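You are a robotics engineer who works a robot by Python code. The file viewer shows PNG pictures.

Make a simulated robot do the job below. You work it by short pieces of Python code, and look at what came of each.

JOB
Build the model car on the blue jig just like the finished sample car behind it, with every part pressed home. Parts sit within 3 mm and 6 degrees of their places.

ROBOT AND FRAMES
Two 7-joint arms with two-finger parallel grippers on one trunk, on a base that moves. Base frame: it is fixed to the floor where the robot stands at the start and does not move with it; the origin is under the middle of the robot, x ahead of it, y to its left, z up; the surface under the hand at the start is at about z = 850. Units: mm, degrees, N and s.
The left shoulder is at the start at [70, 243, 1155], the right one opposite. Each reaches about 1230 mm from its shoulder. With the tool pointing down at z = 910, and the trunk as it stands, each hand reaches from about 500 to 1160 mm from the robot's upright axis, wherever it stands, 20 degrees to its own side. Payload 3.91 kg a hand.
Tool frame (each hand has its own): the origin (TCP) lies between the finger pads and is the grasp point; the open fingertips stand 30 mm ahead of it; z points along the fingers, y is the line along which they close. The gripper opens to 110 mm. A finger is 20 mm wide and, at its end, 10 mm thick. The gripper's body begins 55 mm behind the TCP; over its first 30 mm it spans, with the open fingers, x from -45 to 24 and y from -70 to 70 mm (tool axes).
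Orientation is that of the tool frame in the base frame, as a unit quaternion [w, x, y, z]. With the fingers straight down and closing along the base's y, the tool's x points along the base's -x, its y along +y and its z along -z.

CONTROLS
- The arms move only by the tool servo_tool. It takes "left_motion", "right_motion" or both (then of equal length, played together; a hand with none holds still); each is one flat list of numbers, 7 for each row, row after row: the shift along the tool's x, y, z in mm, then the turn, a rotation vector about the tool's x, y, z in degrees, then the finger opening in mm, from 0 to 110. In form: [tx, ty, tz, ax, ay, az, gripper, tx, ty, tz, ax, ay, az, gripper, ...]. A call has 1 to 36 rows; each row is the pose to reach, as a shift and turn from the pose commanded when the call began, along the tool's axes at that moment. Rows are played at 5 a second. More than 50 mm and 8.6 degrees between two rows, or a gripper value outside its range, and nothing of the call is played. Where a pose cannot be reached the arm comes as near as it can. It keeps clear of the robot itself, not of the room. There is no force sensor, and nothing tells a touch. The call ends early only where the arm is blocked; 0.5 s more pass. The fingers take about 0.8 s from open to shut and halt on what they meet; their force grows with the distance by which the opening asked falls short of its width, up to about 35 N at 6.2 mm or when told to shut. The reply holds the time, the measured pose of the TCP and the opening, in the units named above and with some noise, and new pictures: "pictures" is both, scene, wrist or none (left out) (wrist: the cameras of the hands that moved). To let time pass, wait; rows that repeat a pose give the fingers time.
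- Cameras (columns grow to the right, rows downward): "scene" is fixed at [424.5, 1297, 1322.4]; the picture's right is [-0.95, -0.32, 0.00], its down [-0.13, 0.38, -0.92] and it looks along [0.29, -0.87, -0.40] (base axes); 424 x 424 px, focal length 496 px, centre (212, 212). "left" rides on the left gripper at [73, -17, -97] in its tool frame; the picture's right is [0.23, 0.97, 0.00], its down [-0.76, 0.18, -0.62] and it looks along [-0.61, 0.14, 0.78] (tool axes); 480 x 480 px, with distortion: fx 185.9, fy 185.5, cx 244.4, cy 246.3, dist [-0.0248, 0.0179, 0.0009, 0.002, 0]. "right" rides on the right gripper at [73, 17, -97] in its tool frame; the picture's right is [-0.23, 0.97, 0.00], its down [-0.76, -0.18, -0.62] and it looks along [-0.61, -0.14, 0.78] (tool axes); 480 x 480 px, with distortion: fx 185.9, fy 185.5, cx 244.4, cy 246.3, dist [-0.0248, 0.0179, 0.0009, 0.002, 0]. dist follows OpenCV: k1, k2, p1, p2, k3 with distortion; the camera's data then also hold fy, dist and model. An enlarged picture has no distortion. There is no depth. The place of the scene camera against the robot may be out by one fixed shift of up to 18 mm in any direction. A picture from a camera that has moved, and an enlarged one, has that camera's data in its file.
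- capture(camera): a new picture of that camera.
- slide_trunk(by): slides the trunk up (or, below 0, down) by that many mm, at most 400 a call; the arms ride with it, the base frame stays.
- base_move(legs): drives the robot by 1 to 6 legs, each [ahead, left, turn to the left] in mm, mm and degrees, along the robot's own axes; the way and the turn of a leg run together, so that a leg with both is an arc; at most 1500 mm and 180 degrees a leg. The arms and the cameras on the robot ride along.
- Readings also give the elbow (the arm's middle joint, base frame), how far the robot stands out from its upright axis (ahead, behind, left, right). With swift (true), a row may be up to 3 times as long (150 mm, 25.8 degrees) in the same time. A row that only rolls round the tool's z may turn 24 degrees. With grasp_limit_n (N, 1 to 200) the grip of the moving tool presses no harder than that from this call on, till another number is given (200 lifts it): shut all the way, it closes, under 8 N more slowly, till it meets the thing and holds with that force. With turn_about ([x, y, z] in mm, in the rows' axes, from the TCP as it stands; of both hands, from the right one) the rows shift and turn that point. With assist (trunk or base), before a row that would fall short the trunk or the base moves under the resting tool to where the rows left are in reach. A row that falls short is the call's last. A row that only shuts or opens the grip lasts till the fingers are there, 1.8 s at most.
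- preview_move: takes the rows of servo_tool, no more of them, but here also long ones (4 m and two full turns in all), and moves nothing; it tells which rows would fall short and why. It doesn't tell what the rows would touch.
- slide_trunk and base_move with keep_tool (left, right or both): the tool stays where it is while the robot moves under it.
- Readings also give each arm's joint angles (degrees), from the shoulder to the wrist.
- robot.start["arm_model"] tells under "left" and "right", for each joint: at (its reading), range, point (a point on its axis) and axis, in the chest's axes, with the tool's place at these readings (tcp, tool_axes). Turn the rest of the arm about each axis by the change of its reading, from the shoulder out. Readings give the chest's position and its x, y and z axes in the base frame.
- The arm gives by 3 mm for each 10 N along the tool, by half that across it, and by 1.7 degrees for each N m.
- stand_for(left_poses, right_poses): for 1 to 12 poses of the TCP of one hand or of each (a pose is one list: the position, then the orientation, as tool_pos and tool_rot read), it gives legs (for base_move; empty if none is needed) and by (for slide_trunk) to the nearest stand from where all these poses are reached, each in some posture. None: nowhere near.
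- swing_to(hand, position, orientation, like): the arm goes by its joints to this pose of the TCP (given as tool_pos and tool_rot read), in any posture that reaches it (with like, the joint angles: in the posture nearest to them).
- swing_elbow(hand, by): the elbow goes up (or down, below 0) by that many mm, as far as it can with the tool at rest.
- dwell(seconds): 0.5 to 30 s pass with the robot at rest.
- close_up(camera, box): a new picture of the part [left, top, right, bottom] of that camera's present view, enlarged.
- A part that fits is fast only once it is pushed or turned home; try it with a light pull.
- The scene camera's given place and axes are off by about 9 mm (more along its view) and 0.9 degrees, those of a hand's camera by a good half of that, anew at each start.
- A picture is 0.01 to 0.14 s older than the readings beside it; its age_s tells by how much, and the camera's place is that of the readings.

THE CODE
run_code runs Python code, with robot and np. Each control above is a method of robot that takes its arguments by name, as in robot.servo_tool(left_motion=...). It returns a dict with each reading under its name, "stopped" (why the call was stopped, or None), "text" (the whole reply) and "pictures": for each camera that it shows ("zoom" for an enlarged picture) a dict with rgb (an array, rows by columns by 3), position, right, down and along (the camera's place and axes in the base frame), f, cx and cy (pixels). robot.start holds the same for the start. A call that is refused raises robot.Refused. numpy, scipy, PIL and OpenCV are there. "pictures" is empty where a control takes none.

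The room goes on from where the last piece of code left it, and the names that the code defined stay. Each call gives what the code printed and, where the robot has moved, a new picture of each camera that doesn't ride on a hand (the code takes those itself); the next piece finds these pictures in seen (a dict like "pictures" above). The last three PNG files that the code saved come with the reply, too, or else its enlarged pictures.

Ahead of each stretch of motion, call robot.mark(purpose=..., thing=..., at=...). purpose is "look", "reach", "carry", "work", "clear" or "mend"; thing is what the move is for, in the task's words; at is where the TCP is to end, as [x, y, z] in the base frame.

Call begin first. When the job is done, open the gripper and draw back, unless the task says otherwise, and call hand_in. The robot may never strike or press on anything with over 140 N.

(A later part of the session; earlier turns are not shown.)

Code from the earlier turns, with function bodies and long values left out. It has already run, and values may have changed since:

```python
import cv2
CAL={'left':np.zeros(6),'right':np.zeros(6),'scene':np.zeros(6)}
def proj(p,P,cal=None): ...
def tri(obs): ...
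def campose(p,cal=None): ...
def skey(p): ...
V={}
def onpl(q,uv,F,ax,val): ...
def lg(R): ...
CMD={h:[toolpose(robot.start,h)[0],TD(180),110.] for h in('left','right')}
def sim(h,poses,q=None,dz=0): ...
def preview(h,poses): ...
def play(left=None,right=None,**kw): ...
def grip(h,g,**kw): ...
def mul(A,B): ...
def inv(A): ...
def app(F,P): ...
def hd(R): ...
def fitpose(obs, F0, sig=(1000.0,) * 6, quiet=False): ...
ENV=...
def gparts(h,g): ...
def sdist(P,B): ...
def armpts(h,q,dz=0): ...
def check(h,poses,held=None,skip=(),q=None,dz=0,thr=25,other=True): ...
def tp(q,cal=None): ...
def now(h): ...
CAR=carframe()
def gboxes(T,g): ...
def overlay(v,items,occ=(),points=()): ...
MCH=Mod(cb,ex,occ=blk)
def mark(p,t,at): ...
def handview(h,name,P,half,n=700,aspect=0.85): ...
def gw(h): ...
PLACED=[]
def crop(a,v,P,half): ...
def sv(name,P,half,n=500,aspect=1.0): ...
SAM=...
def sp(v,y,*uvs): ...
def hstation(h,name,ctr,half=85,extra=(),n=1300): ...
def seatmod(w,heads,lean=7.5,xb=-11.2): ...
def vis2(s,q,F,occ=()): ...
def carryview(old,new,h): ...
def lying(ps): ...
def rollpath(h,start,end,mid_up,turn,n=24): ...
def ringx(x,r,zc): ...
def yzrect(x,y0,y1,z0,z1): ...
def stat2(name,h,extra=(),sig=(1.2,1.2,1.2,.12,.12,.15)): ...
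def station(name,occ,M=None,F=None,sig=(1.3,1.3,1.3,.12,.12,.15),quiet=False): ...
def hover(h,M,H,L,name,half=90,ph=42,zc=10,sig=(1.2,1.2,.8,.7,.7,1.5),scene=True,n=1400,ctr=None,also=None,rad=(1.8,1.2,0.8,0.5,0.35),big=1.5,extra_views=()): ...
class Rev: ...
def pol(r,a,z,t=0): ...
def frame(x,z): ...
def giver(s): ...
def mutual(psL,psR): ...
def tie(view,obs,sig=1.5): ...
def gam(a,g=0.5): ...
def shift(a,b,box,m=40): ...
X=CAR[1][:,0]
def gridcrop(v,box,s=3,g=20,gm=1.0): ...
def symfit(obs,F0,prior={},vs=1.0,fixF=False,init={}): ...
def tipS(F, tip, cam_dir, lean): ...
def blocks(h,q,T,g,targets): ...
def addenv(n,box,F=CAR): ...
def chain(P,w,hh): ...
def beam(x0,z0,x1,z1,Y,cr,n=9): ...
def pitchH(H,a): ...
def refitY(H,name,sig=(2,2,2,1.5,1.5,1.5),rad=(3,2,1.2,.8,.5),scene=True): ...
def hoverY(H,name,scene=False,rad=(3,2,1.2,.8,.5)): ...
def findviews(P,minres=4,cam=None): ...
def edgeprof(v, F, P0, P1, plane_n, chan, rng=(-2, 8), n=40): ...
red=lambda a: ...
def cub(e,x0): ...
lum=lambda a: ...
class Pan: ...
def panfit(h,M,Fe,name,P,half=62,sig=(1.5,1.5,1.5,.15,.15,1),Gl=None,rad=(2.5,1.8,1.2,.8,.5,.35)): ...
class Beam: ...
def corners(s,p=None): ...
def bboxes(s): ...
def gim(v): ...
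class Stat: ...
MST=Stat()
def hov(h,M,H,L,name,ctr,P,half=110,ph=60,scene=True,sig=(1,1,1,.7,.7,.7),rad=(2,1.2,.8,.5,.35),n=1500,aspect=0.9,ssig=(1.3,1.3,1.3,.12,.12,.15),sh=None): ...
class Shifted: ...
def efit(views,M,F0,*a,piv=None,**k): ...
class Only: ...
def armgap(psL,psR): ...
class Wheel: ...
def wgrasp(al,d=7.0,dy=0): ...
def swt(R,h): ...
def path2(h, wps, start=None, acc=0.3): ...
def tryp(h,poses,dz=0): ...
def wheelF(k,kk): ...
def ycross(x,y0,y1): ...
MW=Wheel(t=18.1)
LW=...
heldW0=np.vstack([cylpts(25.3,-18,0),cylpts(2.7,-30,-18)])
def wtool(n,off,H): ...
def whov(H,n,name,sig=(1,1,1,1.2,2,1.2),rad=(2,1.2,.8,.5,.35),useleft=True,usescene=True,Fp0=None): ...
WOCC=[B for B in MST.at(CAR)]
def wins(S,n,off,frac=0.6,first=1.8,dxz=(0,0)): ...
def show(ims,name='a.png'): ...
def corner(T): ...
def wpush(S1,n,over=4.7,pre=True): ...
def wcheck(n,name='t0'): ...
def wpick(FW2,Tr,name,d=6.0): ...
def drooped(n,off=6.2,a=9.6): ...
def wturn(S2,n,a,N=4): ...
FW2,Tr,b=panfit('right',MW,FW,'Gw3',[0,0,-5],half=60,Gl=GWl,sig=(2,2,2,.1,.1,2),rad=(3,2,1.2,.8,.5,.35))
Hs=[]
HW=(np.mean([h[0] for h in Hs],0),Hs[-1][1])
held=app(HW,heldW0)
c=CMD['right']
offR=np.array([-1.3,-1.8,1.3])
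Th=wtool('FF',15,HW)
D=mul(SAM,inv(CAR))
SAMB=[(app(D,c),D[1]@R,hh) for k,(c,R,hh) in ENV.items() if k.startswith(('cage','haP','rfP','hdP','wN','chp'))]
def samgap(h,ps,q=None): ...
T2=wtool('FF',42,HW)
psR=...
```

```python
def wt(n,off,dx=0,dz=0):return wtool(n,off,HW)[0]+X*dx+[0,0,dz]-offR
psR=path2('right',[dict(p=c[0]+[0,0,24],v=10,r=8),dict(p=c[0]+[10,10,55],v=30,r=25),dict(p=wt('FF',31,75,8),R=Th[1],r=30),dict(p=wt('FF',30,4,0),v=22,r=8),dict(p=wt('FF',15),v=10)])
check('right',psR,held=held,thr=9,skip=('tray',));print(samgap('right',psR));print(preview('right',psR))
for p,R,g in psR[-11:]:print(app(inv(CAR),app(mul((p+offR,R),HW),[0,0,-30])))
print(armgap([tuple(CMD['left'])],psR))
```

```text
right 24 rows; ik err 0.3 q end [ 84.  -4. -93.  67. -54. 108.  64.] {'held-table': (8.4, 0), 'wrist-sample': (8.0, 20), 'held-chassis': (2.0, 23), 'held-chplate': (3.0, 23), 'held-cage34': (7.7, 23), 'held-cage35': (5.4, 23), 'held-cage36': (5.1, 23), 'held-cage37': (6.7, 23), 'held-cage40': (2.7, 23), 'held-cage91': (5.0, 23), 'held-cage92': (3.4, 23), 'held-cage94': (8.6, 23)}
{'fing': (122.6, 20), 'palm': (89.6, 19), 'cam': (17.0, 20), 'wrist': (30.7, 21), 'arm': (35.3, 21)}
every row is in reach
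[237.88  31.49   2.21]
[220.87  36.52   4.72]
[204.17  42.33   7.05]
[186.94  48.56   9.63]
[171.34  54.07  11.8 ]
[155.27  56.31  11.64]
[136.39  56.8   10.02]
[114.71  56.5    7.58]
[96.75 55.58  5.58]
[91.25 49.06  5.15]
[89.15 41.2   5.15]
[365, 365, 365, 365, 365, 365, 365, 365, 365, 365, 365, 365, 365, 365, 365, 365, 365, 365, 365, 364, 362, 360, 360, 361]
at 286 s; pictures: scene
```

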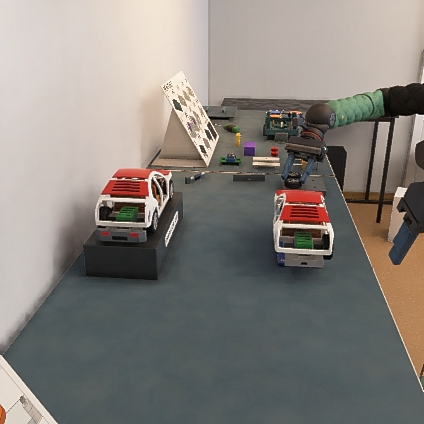

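```python
psR=path2('right',[dict(p=c[0]+[0,0,24],v=10,r=8),dict(p=c[0]+[10,10,55],v=30,r=25),dict(p=wt('FF',31,75,8),R=Th[1],r=30),dict(p=wt('FF',30,2,0),v=22,r=8),dict(p=wt('FF',18),v=10)])
mark('carry','far front wheel',wtool('FF',0,HW)[0]);play(right=psR);S=whov(HW,'FF','Hff',useleft=False,sig=(1,1.5,1,1.5,2,1.2));print(corner(S['T']),app(inv(S['Fp']),S['T'][0]+30*S['T'][1][:,2]-10*S['T'][1][:,0]))
```

```text
right t 291.5 pos [659.5 260.6 922.9] d [-1.63 -2.49  2.94] drot [-0.1  -0.06  0.06] grip 49.0 q [88.8, -3.0, -98.6, 70.5, -49.1, 103.6, 62.5] elb [607.1, -176.9, 1136.2]
efit d [ 0.28  1.69 -0.28 -0.01 -0.03 -0.02] sd [0.31 0.74 0.17 0.11 0.08 0.15] n [390] med [0.16]
efit d [ 0.62  2.14  0.65 -0.37  0.08 -0.57] sd [0.08 0.08 0.08 0.34 0.68 0.22] n [273, 123] med [0.16, 0.09]
WHEEL err [-0.35 17.89  0.4 ] rot [-0.22  0.04 -0.46] peg tip [-0.59 17.89  0.52] | off [-3.76 -1.3   1.12] tool in part [ 0.84 14.32 21.85]
[88.25 67.69  5.7 ] [ 0.5   0.12 -6.4 ]
at 292 s; pictures: scene, a.png
```

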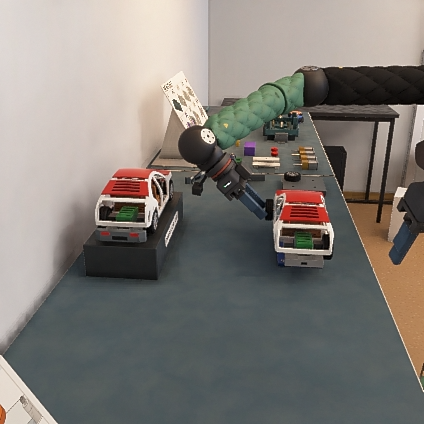

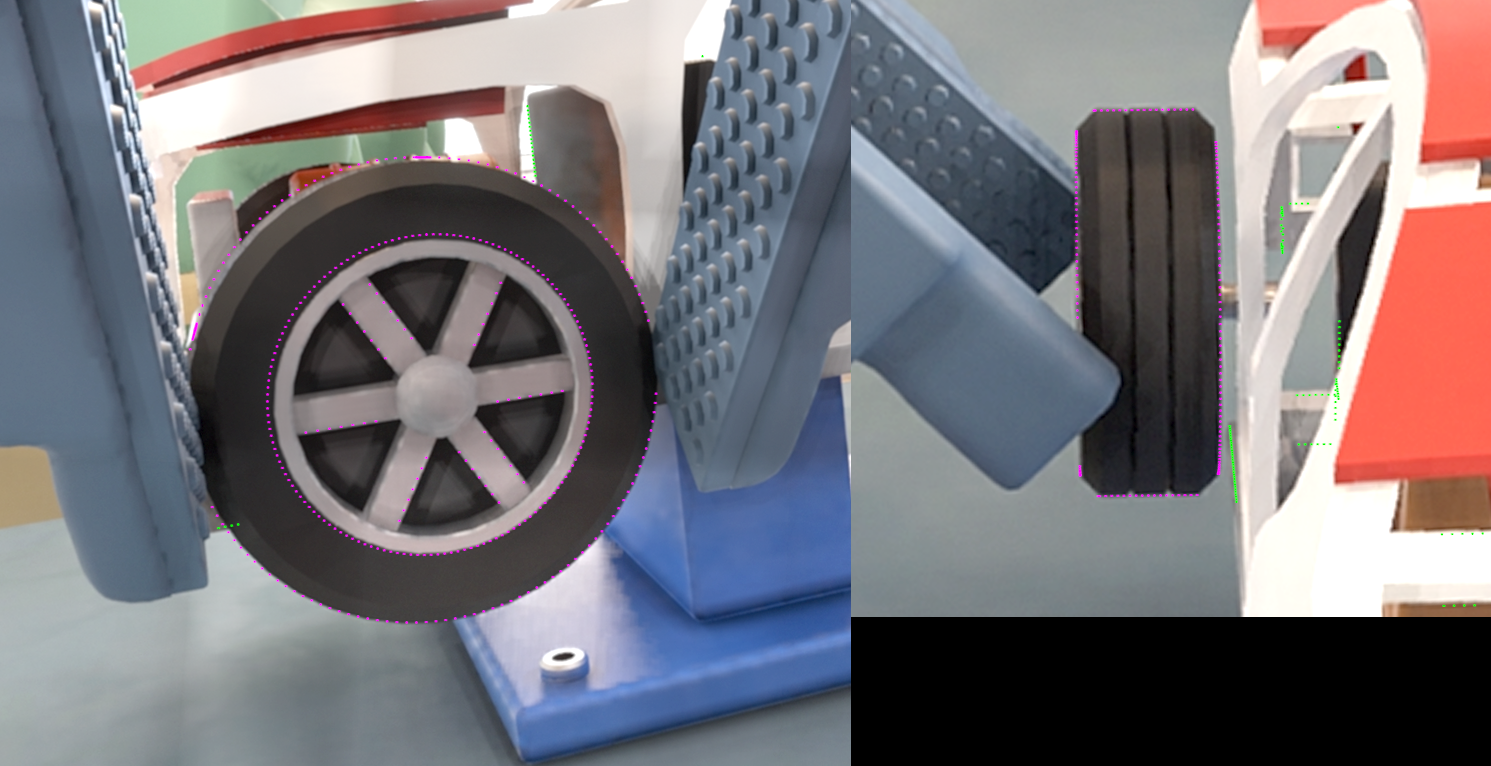

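```python
T=tp(V['Hff']);occ=gboxes(T,gw('right'))
print(app(inv(CAR),campose(V['Hff'])[0]))
show([gam(overlay('Hff',[(MW,S['Fp']),(MST,CAR)],occ,points=[app(CAR,[89.15,38.4,5.15])]),.7)])
```

```text
[106.42 216.37  32.27]
at 292 s; pictures: a.png
```

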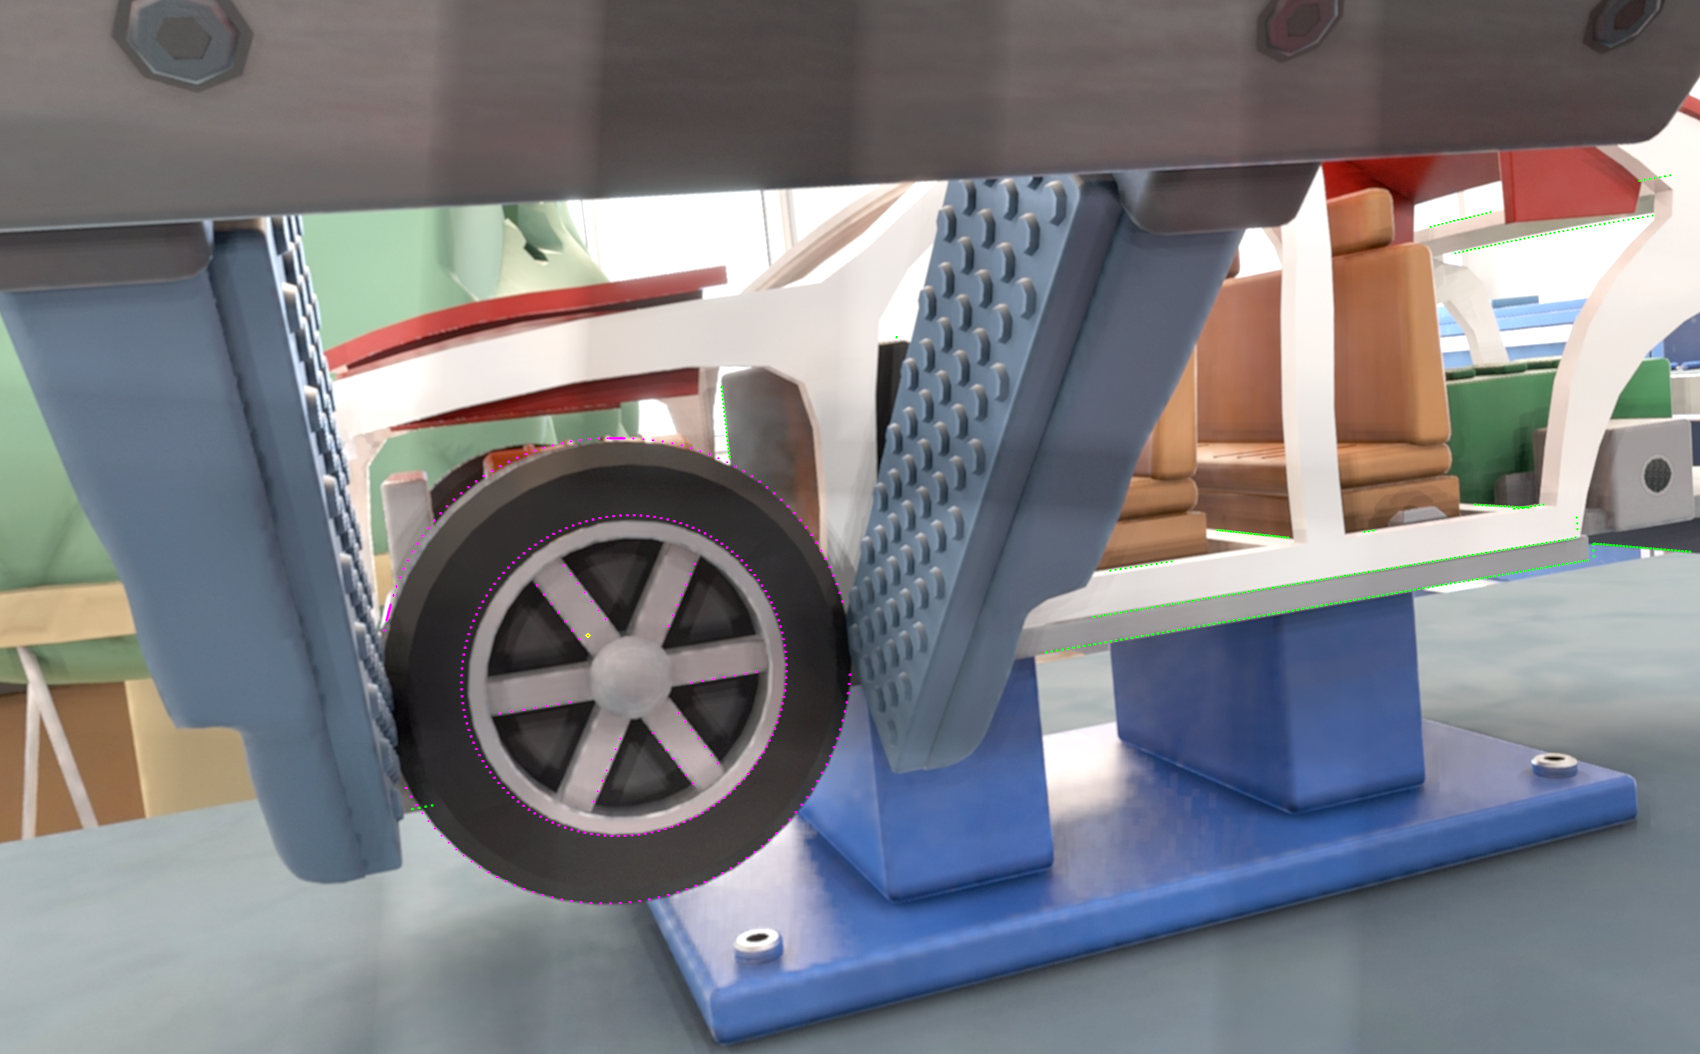

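```python
def whovF(H,n,name,sig=(1,1.5,1,1.5,2,1.2),rad=(2,1.2,.8,.5,.35),Fp0=None,new=True,ysig=0.35):
    h='right';L=LW[n];ctr=L[0]*[0.6,0.8,0]+[0,0,15]
    if new:
        T=now(h);Fp=mul(T,H) if Fp0 is None else Fp0
        handview(h,name,app(CAR,ctr),125,n=1800,aspect=0.62);sv(name+'s',app(Fp,[0,0,-10]),42,n=640,aspect=1.0)
    CAL.pop(skey(V[name]),None);T=tp(V[name]);Fp=mul(T,H) if Fp0 is None else Fp0;Pw=app(Fp,[0,0,-10])
    occ=gboxes(T,gw(h));pl=[B for m,l in PLACED for B in m.at(mul(CAR,l))];oc=occ+pl+MCH.at(CAR)+WOCC
    Fs=efit([name+'s'],MW,Fp,oc,sig=(.01,3,2,4,.01,2),axes=CAR[1],rad=(3,2,1.2,.8,.5,.35))
    Fh=efit([name],MW,Fp,oc,sig=(2,3,2,.8 if Fp0 is None else 4,3,.8),axes=CAR[1],rad=(3,2,1.2,.8,.5,.35))
    ls,lh=mul(inv(CAR),Fs),mul(inv(CAR),Fh);dy=(lh[0]-ls[0])[1]
    print('scene',ls[0]-L[0],lg(ls[1]@L[1].T),'hand raw',lh[0]-L[0],'dy',dy)
    big=[(c_,R,hh+2) for c_,R,hh in MW.at(Fh)]
    q=V[name];F0=(CAR[0]+CAR[1][:,1]*dy*0.8,CAR[1])
    Fc=efit([name],MST,F0,occ+big+pl,sig=(1.5,ysig,1.5,.12,.12,.15),axes=CAR[1],rad=(4,3,2,1.4,1,.6,.35));D=mul(CAR,inv(Fc));c_,_=campose(q)
    CAL[skey(q)]=np.r_[app(D,c_)-c_,lg(D[1])]
    T=tp(V[name]);occ=gboxes(T,gw(h));oc=occ+pl+MCH.at(CAR)+WOCC
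    Fp=efit([name,name+'s'],MW,mul(D,Fh),oc,sig=sig,axes=CAR[1],rad=rad)
    Lp=mul(inv(CAR),Fp);e=Lp[0]-L[0];r=lg(Lp[1]@L[1].T)
    print('WHEEL err',e,'rot',r,'peg tip',app(Lp,[0,0,-30])-app(L,[0,0,-30]),'| off',T[0]-CMD[h][0],'corner',corner(T),'in wheel',app(inv(Fp),T[0]+30*T[1][:,2]-10*T[1][:,0]))
    show([crop(gam(overlay(v,[(MW,Fp),(MST,CAR)],occ),.7),v,Pw,60 if v==name else 45) for v in [name,name+'s']])
    return dict(e=e,r=r,H=mul(inv(T),Fp),T=T,Fp=Fp,Lp=Lp,c=(CMD[h][0].copy(),CMD[h][1].copy()))
S=whovF(HW,'FF','Hff')
```

```text
efit d [ 0.    0.73  1.13 -0.05 -0.    0.18] sd [0.01 0.32 0.11 0.49 0.01 0.87] n [128] med [0.06]
efit d [ 0.04 -0.14 -0.04  0.31  0.04 -0.09] sd [0.09 0.42 0.11 0.58 0.69 0.62] n [337] med [0.12]
scene [-0.66 18.14  0.65] [ 0.09 -0.07  0.26] hand raw [-0.62 17.27 -0.52] dy -0.8646327983296942
efit d [-0.93  0.22 -0.64 -0.05 -0.   -0.03] sd [0.57 0.34 0.14 0.11 0.07 0.15] n [430] med [0.19]
efit d [ 0.04  0.15  0.05 -0.54  0.07 -0.34] sd [0.08 0.07 0.07 0.31 0.64 0.2 ] n [337, 129] med [0.13, 0.07]
WHEEL err [ 0.32 17.93  0.23] rot [-0.03  0.05 -0.32] peg tip [ 0.15 17.93  0.25] | off [-1.39 -2.    1.6 ] corner [89.46 69.86  6.16] in wheel [-0.02  0.77 -4.27]
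at 292 s; pictures: a.png
```

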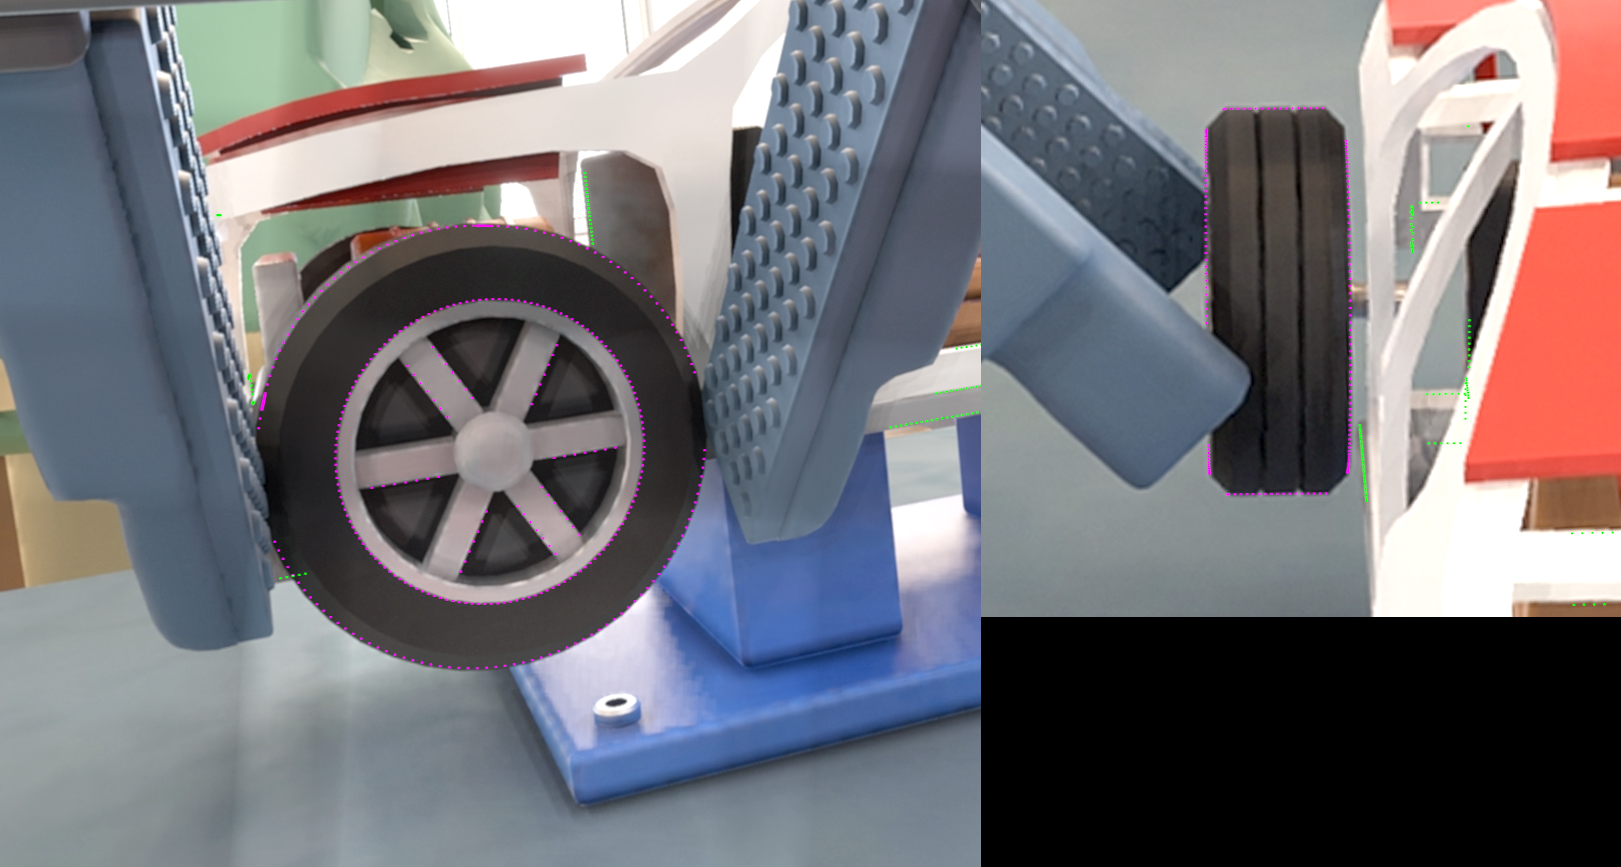

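```python
jb=ENV['jig'];print(app(inv(CAR),jb[0]),jb[2],app(inv(CAR),ENV['jigb'][0]),ENV['jigb'][2])
for v in('Hnf2','Hff'):print(v,V[v]['rgb'].shape,app(inv(CAR),campose(V[v])[0]))
def around(v,P,hw=110,s=4,gm=.7):
    u=proj(V[v],app(CAR,P));H_,W_=V[v]['rgb'].shape[:2]
    b=[int(max(0,u[0]-hw)),int(max(0,u[1]-hw)),int(min(W_,u[0]+hw)),int(min(H_,u[1]+hw))];return gridcrop(v,b,s,20,gm)
show([around('Hnf2',[70,-45,-41],120),around('Hff',[70,45,-41],120)])
```

```text
[ -0.28   1.05 -50.78] [42.5 79.  10.5] [ -0.28   1.05 -30.28] [34.5 51.  31. ]
Hnf2 (1054, 1700, 3) [  69.83 -204.05   32.78]
Hff (1116, 1800, 3) [107.6  218.52  32.85]
at 292 s; pictures: a.png
```

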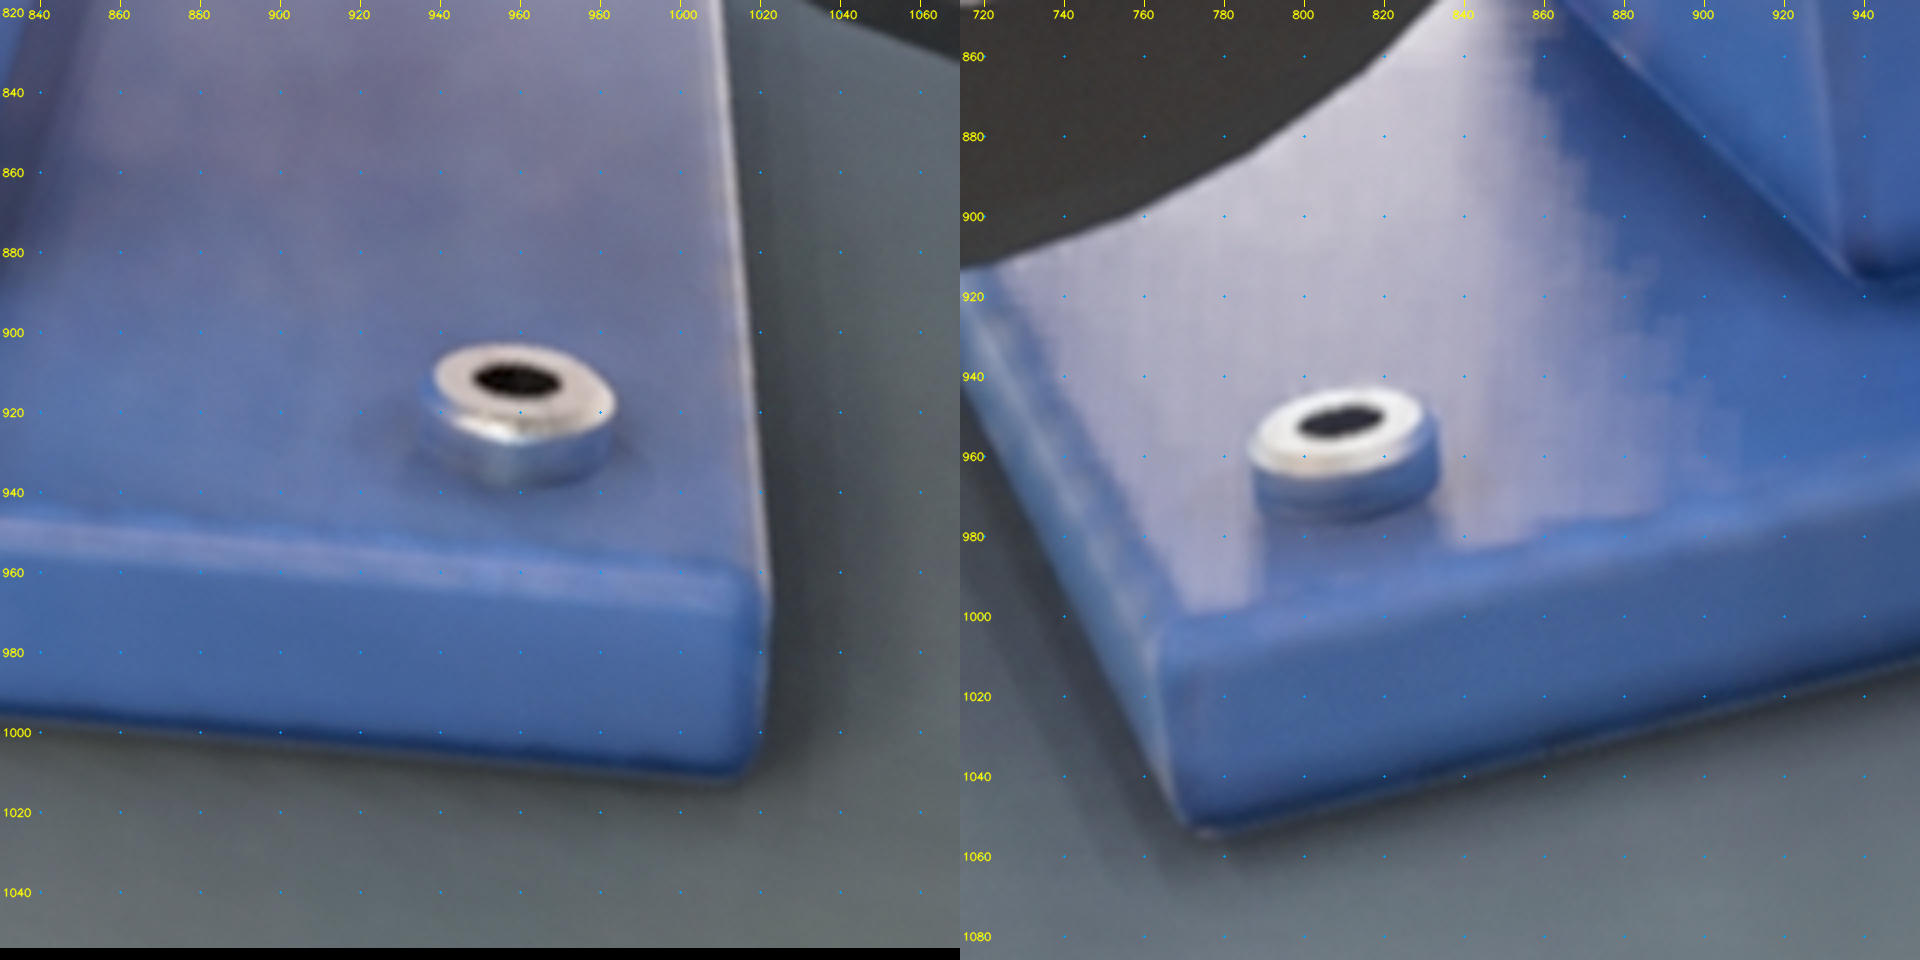

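```python
def blob(v,P,r=22):
    u=proj(V[v],app(CAR,P));a=V[v]['rgb'].astype(float).mean(2);H_,W_=a.shape
    if not(r<u[0]<W_-r and r<u[1]<H_-r):return None
    x0,y0=int(u[0])-r,int(u[1])-r;w=a[y0:y0+2*r,x0:x0+2*r];lo,hi=w.min(),np.percentile(w,97)
    if hi-lo<70:return None
    m=(w<lo+0.18*(hi-lo)).astype(np.uint8);n,lab,st,ce=cv2.connectedComponentsWithStats(m)
    best=None
    for i in range(1,n):
        if 15<st[i,4]<400 and st[i,0]>0 and st[i,1]>0 and st[i,0]+st[i,2]<2*r and st[i,1]+st[i,3]<2*r:
            mm=cv2.dilate((lab==i).astype(np.uint8),np.ones((5,5),np.uint8));ring=w[(cv2.dilate(mm,np.ones((3,3),np.uint8))-mm)>0].mean()
            if best is None or ring>best[0]:best=(ring,ce[i]+[x0+.5,y0+.5])
    return None if best is None else best[1]
P0=onpl(V['Hnf2'],(959.3,912.2),CAR,2,-39.5);print(P0)
for sx in(1,-1):
    obs=[]
    for v in['Hnf','Hnf2','Hnf3','Hnf4','Hnf5','Hnf6','Hnr','Hnr2','Hnr3','Hnr4']:
        u=blob(v,P0*[sx,1,1],30)
        if u is not None:obs.append((V[v],u));print(v,sx,u,onpl(V[v],u,CAR,2,-39.5))
    if len(obs)>1:
        Q,e=tri(obs);print('tri',app(inv(CAR),Q),e)
for sx in(1,-1):
    u=blob('Hff',P0*[sx,-1,1],30);print(u,onpl(V['Hff'],u,CAR,2,-39.5))
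```

```text
[ 71.02 -39.82 -39.5 ]
Hnf 1 [968.97 906.94] [ 71.26 -40.42 -39.5 ]
Hnf2 1 [959.24 912.36] [ 71.02 -39.88 -39.5 ]
Hnf3 1 [958.   908.21] [ 70.89 -39.85 -39.5 ]
Hnf4 1 [954.49 901.08] [ 71.11 -39.49 -39.5 ]
Hnf5 1 [900.41 919.76] [ 70.99 -39.77 -39.5 ]
Hnf6 1 [901.03 922.44] [ 70.96 -39.79 -39.5 ]
Hnr 1 [1541.5  731. ] [ 66.94 -40.35 -39.5 ]
Hnr2 1 [1531.47  735.97] [ 66.94 -40.15 -39.5 ]
Hnr3 1 [1522.2   732.58] [ 66.92 -40.03 -39.5 ]
Hnr4 1 [1535.26  734.02] [ 66.83 -40.29 -39.5 ]
tri [ 71.1  -36.29 -41.08] [0.21 0.06 0.19 0.18 0.11 0.17 0.11 0.08 0.08 0.13]
Hnf -1 [ 48.92 837.4 ] [-67.16 -41.11 -39.5 ]
Hnr -1 [772.96 922.97] [-71.61 -40.53 -39.5 ]
Hnr2 -1 [780.63 928.28] [-71.59 -40.39 -39.5 ]
Hnr3 -1 [772.2  931.15] [-71.6 -40.5 -39.5]
Hnr4 -1 [783.98 926.61] [-71.58 -40.16 -39.5 ]
tri [-70.66 -36.62 -41.16] [0.17 0.04 0.03 0.04 0.14]
[809.31 951.6 ] [ 72.62  41.43 -39.5 ]
[1577.5  778. ] [-66.24  41.01 -39.5 ]
at 292 s; pictures: none, as the robot has not moved
```

```python
ps=wins(S,'FF',3.9,first=4.5,dxz=(0.45,0));print(len(ps))
for p,R,g in ps:print(app(inv(CAR),app(mul((p+S['T'][0]-S['c'][0],R@S['c'][1].T@S['T'][1]),S['H']),[0,0,-30])))
play(right=ps);S=whovF(S['H'],'FF','Hff2')
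```

```text
7
[89.4  42.61  5.31]
[89.5  41.1   5.23]
[89.58 39.57  5.16]
[89.59 37.2   5.15]
[89.59 34.82  5.15]
[89.59 32.45  5.15]
[89.59 30.1   5.15]
right t 293.2 pos [648.4 258.5 920.8] d [ 0.94 -1.42  1.07] drot [-0.08  0.11 -0.02] grip 49.0 q [88.7, -2.2, -98.6, 72.8, -48.9, 102.7, 63.7] elb [609.8, -182.5, 1134.4]
efit d [ 0.    0.32  0.54 -4.74  0.    2.19] sd [0.01 0.1  0.21 0.62 0.01 0.28] n [56] med [0.16]
efit d [ 0.03  0.37  0.06 -0.23 -0.05  0.19] sd [0.1  0.43 0.12 0.58 0.67 0.63] n [337] med [0.17]
scene [-1.45  3.4   0.13] [-4.94 -0.1   2.09] hand raw [-1.42  3.45 -0.36] dy 0.04951015416361315
efit d [ 0.28  0.15  0.29 -0.02 -0.01 -0.02] sd [0.47 0.32 0.13 0.11 0.06 0.14] n [485] med [0.19]
efit d [-0.03  0.04 -0.02 -0.45 -0.14  1.09] sd [0.08 0.08 0.09 0.5  0.67 0.21] n [337, 41] med [0.13, 0.08]
WHEEL err [-1.74  3.33 -0.66] rot [-0.86 -0.27  1.19] peg tip [-1.12  3.34 -0.21] | off [-2.8   0.04  0.84] corner [87.42 54.86  5.24] in wheel [ 0.08  0.68 -4.69]
at 293 s; pictures: scene, a.png
```

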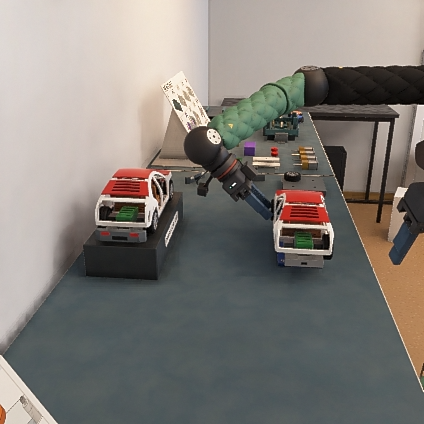

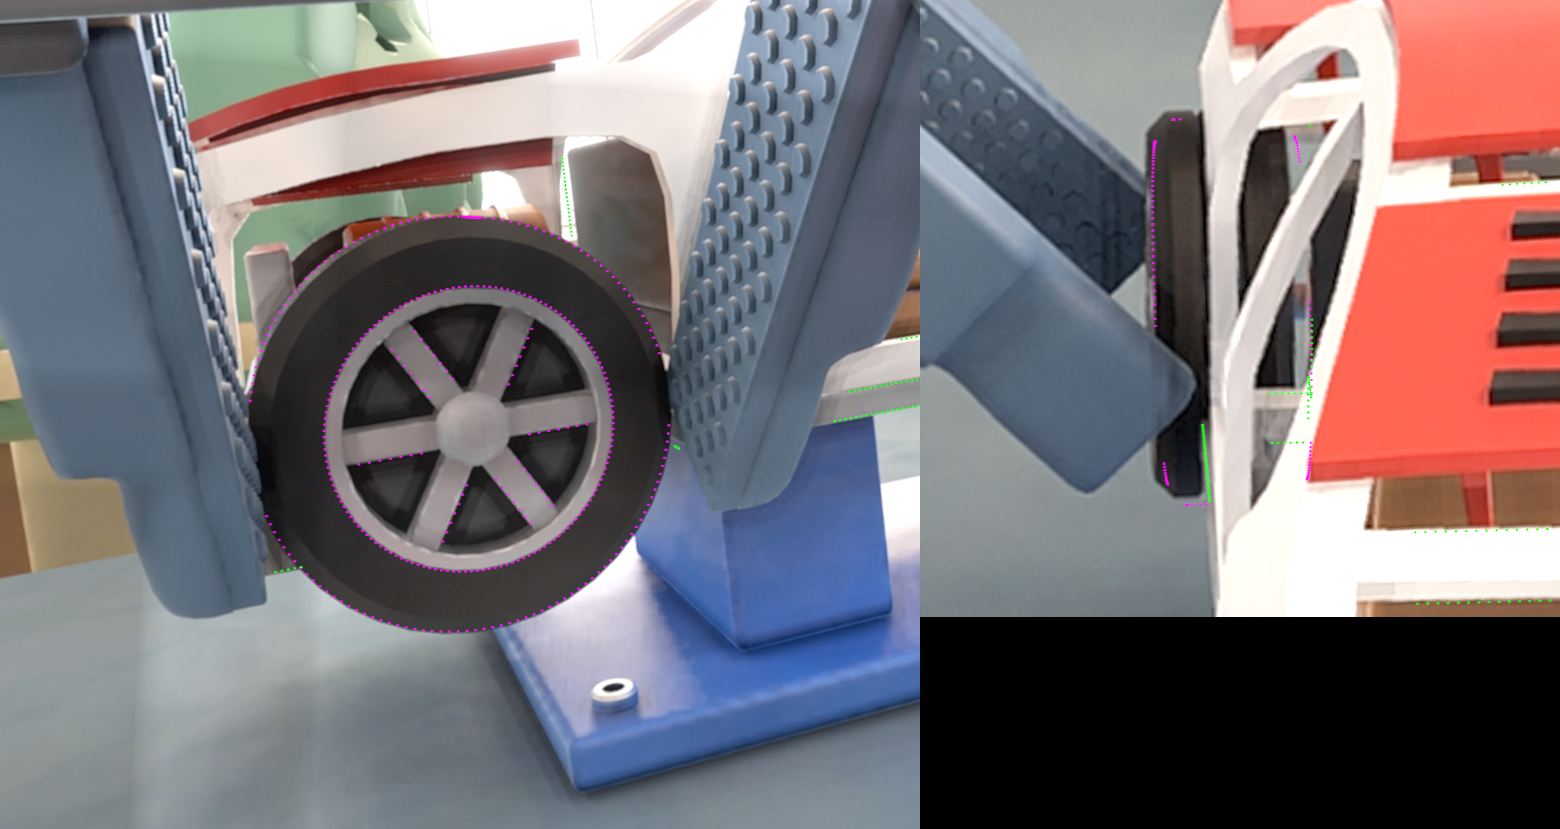

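```python
BOLT=[np.array([x,y,-41.1]) for x in(71.1,-70.66) for y in(36.45,-36.45)]
def bstation(name,occ,side=1,edges=True):
    q=V[name];CAL.pop(skey(q),None);obs=[]
    for B in BOLT:
        if B[1]*side>0:
            u=blob(name,B,30)
            if u is not None and np.linalg.norm(u-proj(q,app(CAR,B)))<22:obs.append((name,B,u))
    q['sig']=0.8;Fc=fitpose(obs,CAR,sig=(1.5,1.5,1.5,.1,.1,.12),quiet=True);print(len(obs),'bolts',(Fc[0]-CAR[0])@CAR[1],lg(Fc[1]@CAR[1].T)@CAR[1])
    if edges:Fc=efit([name],MST,Fc,occ,sig=(.15,.5,.3,.08,.05,.05),axes=CAR[1],rad=(1.4,1,.6,.35))
    D=mul(CAR,inv(Fc));c_,_=campose(q);CAL[skey(q)]=np.r_[app(D,c_)-c_,lg(D[1])]
    print('bolt res',[np.round(proj(q,app(CAR,B))-u,1) for _,B,u in obs])
def whovB(H,n,name,sig=(1,1.5,1,1.5,2,1.2),rad=(2,1.2,.8,.5,.35),Fp0=None,new=True,hs=(2,3,2,.8,3,.8)):
    h='right';L=LW[n];ctr=L[0]*[0.6,0.8,0]+[0,0,8]
    if new:
        T=now(h);Fp=mul(T,H) if Fp0 is None else Fp0
        handview(h,name,app(CAR,ctr),125,n=1800,aspect=0.68);sv(name+'s',app(Fp,[0,0,-10]),42,n=640,aspect=1.0)
    CAL.pop(skey(V[name]),None);T=tp(V[name]);Fp=mul(T,H) if Fp0 is None else Fp0;Pw=app(Fp,[0,0,-10])
    pl=[B for m,l in PLACED for B in m.at(mul(CAR,l))]
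    bstation(name,gboxes(T,gw(h))+[(c_,R,hh+2) for c_,R,hh in MW.at(Fp)]+pl)
    T=tp(V[name]);Fp=mul(T,H) if Fp0 is None else Fp0;occ=gboxes(T,gw(h));oc=occ+pl+MCH.at(CAR)+WOCC
    Fh=efit([name],MW,Fp,oc,sig=hs,axes=CAR[1],rad=(3,2,1.2,.8,.5,.35));lh=mul(inv(CAR),Fh);print('hand only',lh[0]-L[0],lg(lh[1]@L[1].T))
    Fp=efit([name,name+'s'],MW,Fh,oc,sig=sig,axes=CAR[1],rad=rad)
    Lp=mul(inv(CAR),Fp);e=Lp[0]-L[0];r=lg(Lp[1]@L[1].T)
    print('WHEEL err',e,'rot',r,'peg tip',app(Lp,[0,0,-30])-app(L,[0,0,-30]),'| off',T[0]-CMD[h][0],'corner',corner(T),'in wheel',app(inv(Fp),T[0]+30*T[1][:,2]-10*T[1][:,0]))
    show([crop(gam(overlay(v,[(MW,Fp),(MST,CAR)],occ),.7),v,Pw,60 if v==name else 45) for v in [name,name+'s']])
    return dict(e=e,r=r,H=mul(inv(T),Fp),T=T,Fp=Fp,Lp=Lp,c=(CMD[h][0].copy(),CMD[h][1].copy()))
S=whovB(HW,'FF','Hff2')
```

```text
2 bolts [-1.35 -1.43 -0.22] [-0.    0.    0.03]
efit d [-0.    0.32  0.21 -0.01  0.01 -0.  ] sd [0.15 0.39 0.11 0.08 0.04 0.05] n [490] med [0.21]
bolt res [array([ 0.3, -0.4]), array([ 1.6, -0.8])]
efit d [ 0.13  0.62  0.12 -0.36  0.03  0.26] sd [0.1  0.41 0.12 0.57 0.65 0.62] n [337] med [0.14]
hand only [-0.01  4.76 -0.25] [-0.32 -0.19  0.56]
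efit d [ 0.08  0.13  0.02 -0.08  0.08 -0.71] sd [0.08 0.08 0.08 0.38 0.62 0.21] n [336, 66] med [0.17, 0.08]
WHEEL err [ 0.07  4.89 -0.22] rot [-0.39 -0.1  -0.15] peg tip [-0.01  4.89 -0.02] | off [-1.24 -1.34  1.17] corner [89.09 56.08  5.58] in wheel [ 0.12  0.62 -5.02]
at 293 s; pictures: a.png
```

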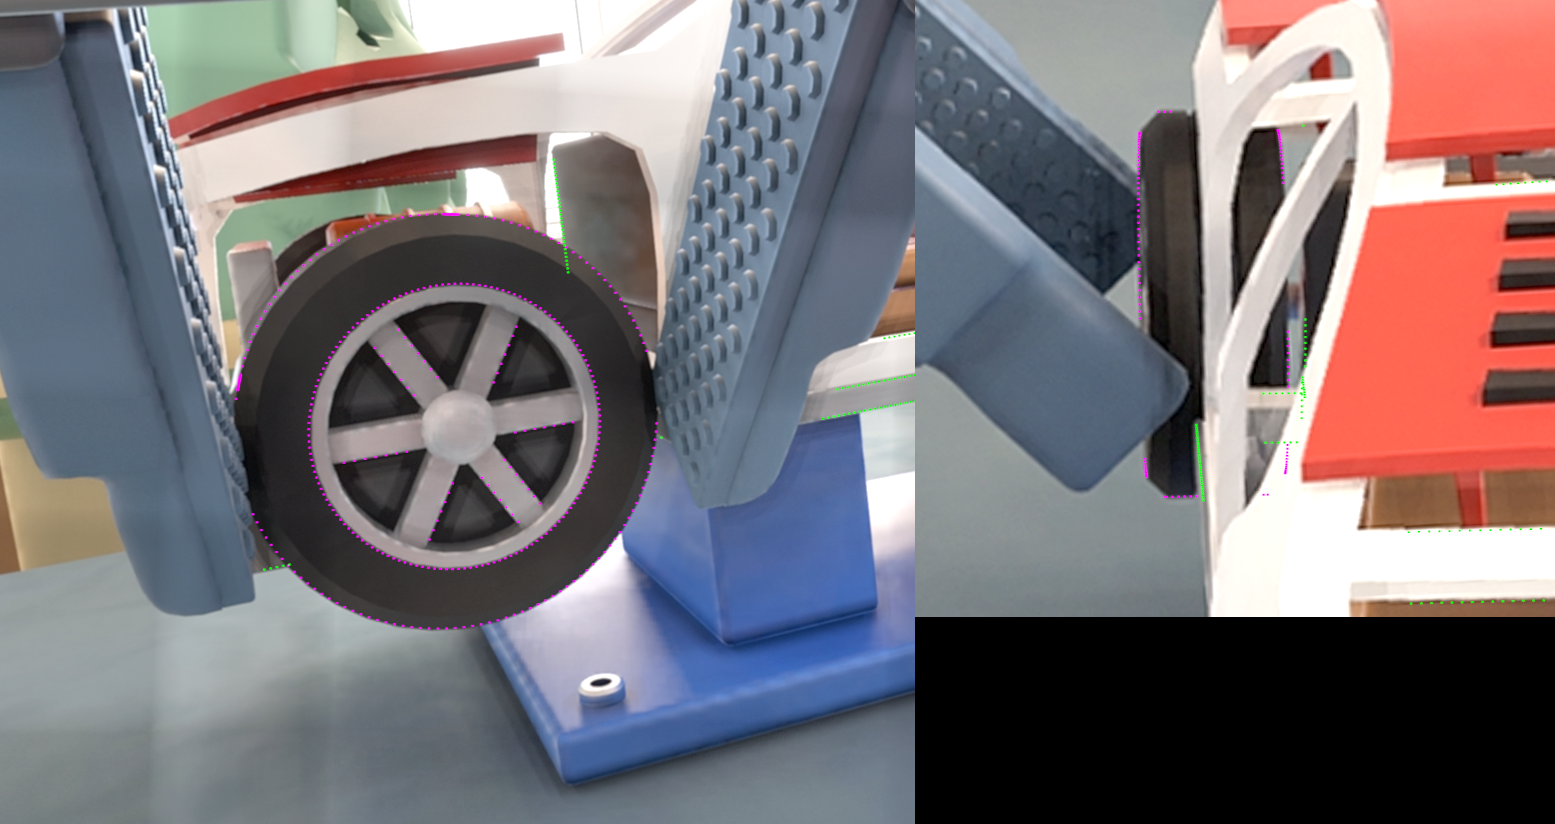

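```python
mark('work','far front wheel',S['T'][0]);grip('right',55)
S1=whovB(None,'FF','Hff3',sig=(1,2,1.5,3,3,2),rad=(2,1.2,.8,.5,.35),Fp0=drooped('FF',5.0,7.5),hs=(1,2,2,3,4,2))
ps,rowW=wpush(S1,'FF')
for p,R,g in ps:print(app(inv(CAR),p+S1['T'][0]-S1['c'][0]+30*R[:,2]-10*R[:,0]),g)
```

```text
right t 293.9 pos [646.4 259.2 921.4] d [-1.06 -0.72  1.67] drot [-0.26  0.2   0.17] grip 54.9 q [88.7, -2.2, -98.6, 72.8, -48.8, 102.8, 63.7] elb [609.8, -182.5, 1134.4]
2 bolts [-0.95  0.86  1.14] [ 0.01 -0.02 -0.02]
efit d [ 0.    0.28  0.18 -0.01  0.01 -0.  ] sd [0.15 0.35 0.1  0.07 0.04 0.05] n [457] med [0.25]
bolt res [array([ 0.4, -0.3]), array([ 1.1, -0.7])]
efit d [ 0.01 -0.59  1.04  1.13  0.16  0.93] sd [0.11 0.38 0.11 0.63 0.85 0.78] n [354] med [0.13]
hand only [ 0.01  4.41 -2.56] [-6.36  0.1   0.94]
efit d [ 0.1   0.14  0.08  0.34 -0.07 -0.7 ] sd [0.08 0.07 0.08 0.32 0.73 0.23] n [354, 63] med [0.13, 0.06]
WHEEL err [ 0.11  4.55 -2.47] rot [-6.03  0.07  0.23] peg tip [0.24 4.72 0.68] | off [-2.14 -0.94  0.52] corner [88.48 55.22  5.06] in wheel [ 0.81  1.79 -5.75]
[89.07 60.28  5.02] 55
[89.07 64.81  3.79] 55
[89.07 65.31  2.55] 42
[89.07 65.31  2.55] 30
[89.07 63.01  2.55] 30
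[89.07 61.01  2.55] 30
[89.07 59.81  3.79] 30
[89.07 58.51  5.02] 30
[89.07 57.39  5.02] 30
[89.07 56.26  5.02] 30
[89.07 53.91  4.24] 30
[89.07 51.56  3.46] 30
[89.07 51.56  3.46] 30
at 294 s; pictures: scene, a.png
```

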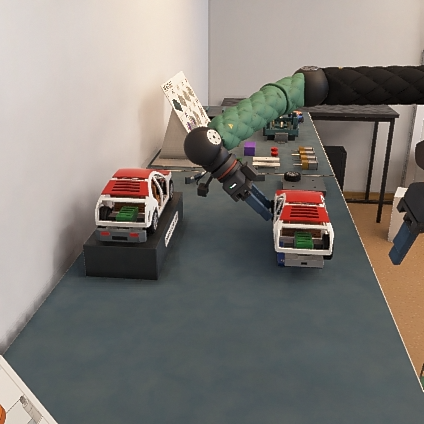

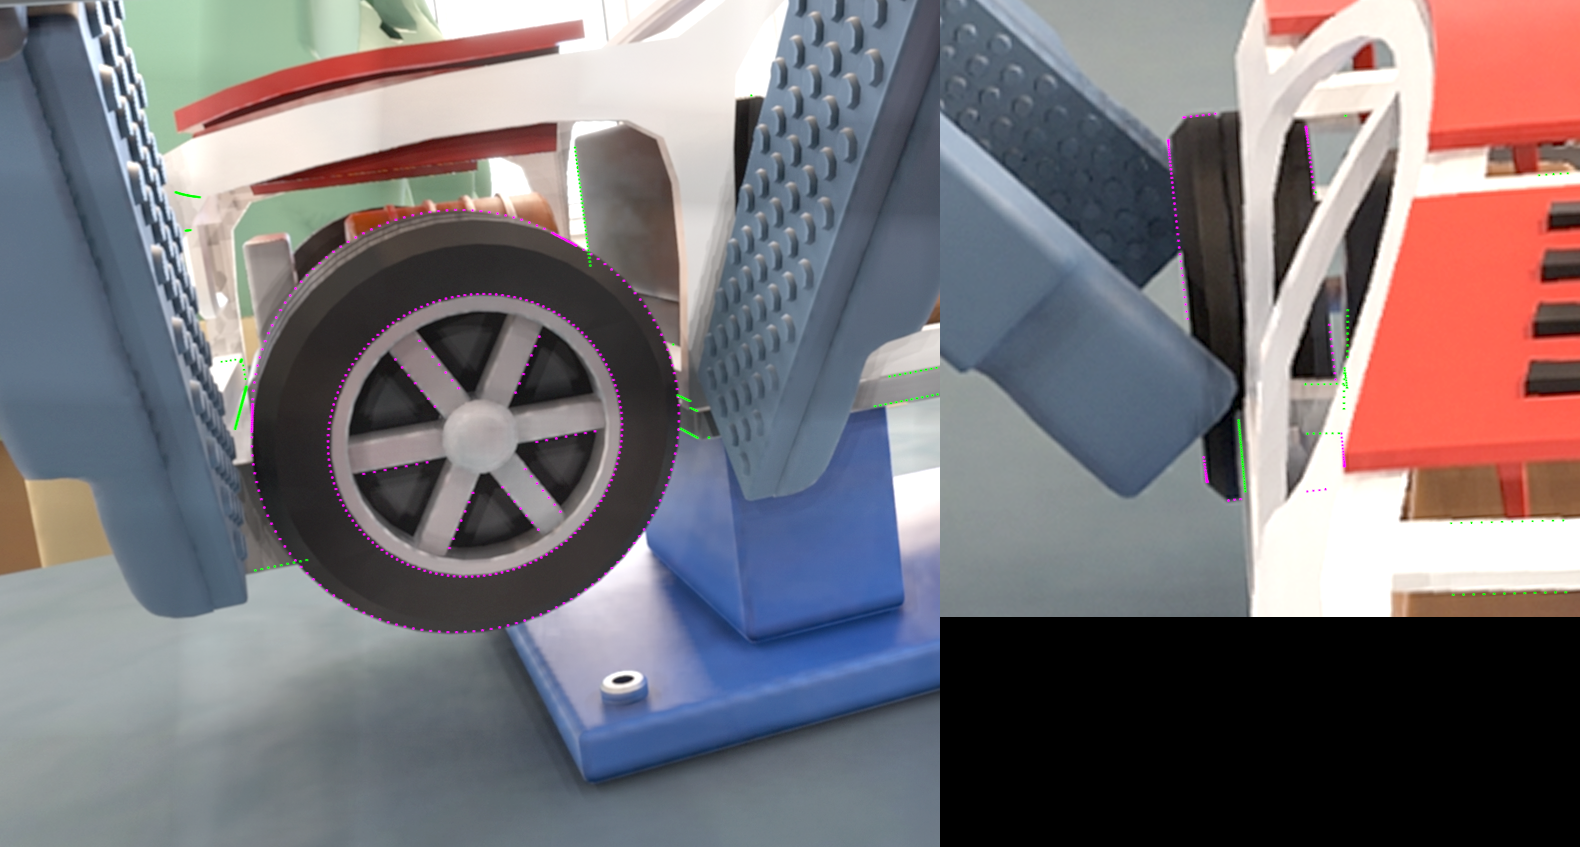

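```python
mark('work','far front wheel',wtool('FF',0,HW)[0]);play(right=ps)
S2=whovB(None,'FF','Hff4',sig=(1,2,1.5,3,3,2),Fp0=mul(CAR,LW['FF']),hs=(1,2,1,2,6,2))
```

```text
right t 297.0 pos [646.5 257.  922.2] d [ 2.53 -1.45  3.95] drot [-0.14 -0.26  0.03] grip 29.9 q [88.9, -1.9, -98.5, 73.4, -49.1, 102.3, 64.0] elb [609.8, -185.0, 1135.6]
2 bolts [-0.79 -0.08  0.62] [0.   0.03 0.02]
efit d [ 0.01  0.37  0.19 -0.01  0.01 -0.  ] sd [0.15 0.38 0.1  0.08 0.04 0.05] n [546] med [0.22]
bolt res [array([ 0.4, -0.3]), array([ 1.7, -0.4])]
efit d [ 0.32 -0.2  -0.08 -0.53 -0.16  0.21] sd [0.12 0.45 0.11 0.65 0.56 1.22] n [227] med [0.12]
hand only [ 0.32 -0.2  -0.08] [-0.53 -0.16  0.21]
efit d [ 0.03  0.25  0.09  0.56 -0.05  0.2 ] sd [0.11 0.23 0.07 0.4  0.53 0.66] n [227, 46] med [0.12, 0.06]
WHEEL err [0.35 0.05 0.02] rot [ 0.02 -0.21  0.41] peg tip [0.56 0.05 0.01] | off [ 2.2  -0.39  2.66] corner [89.48 55.99  5.45] in wheel [ 0.02  0.28 -0.26]
at 297 s; pictures: scene, a.png
```

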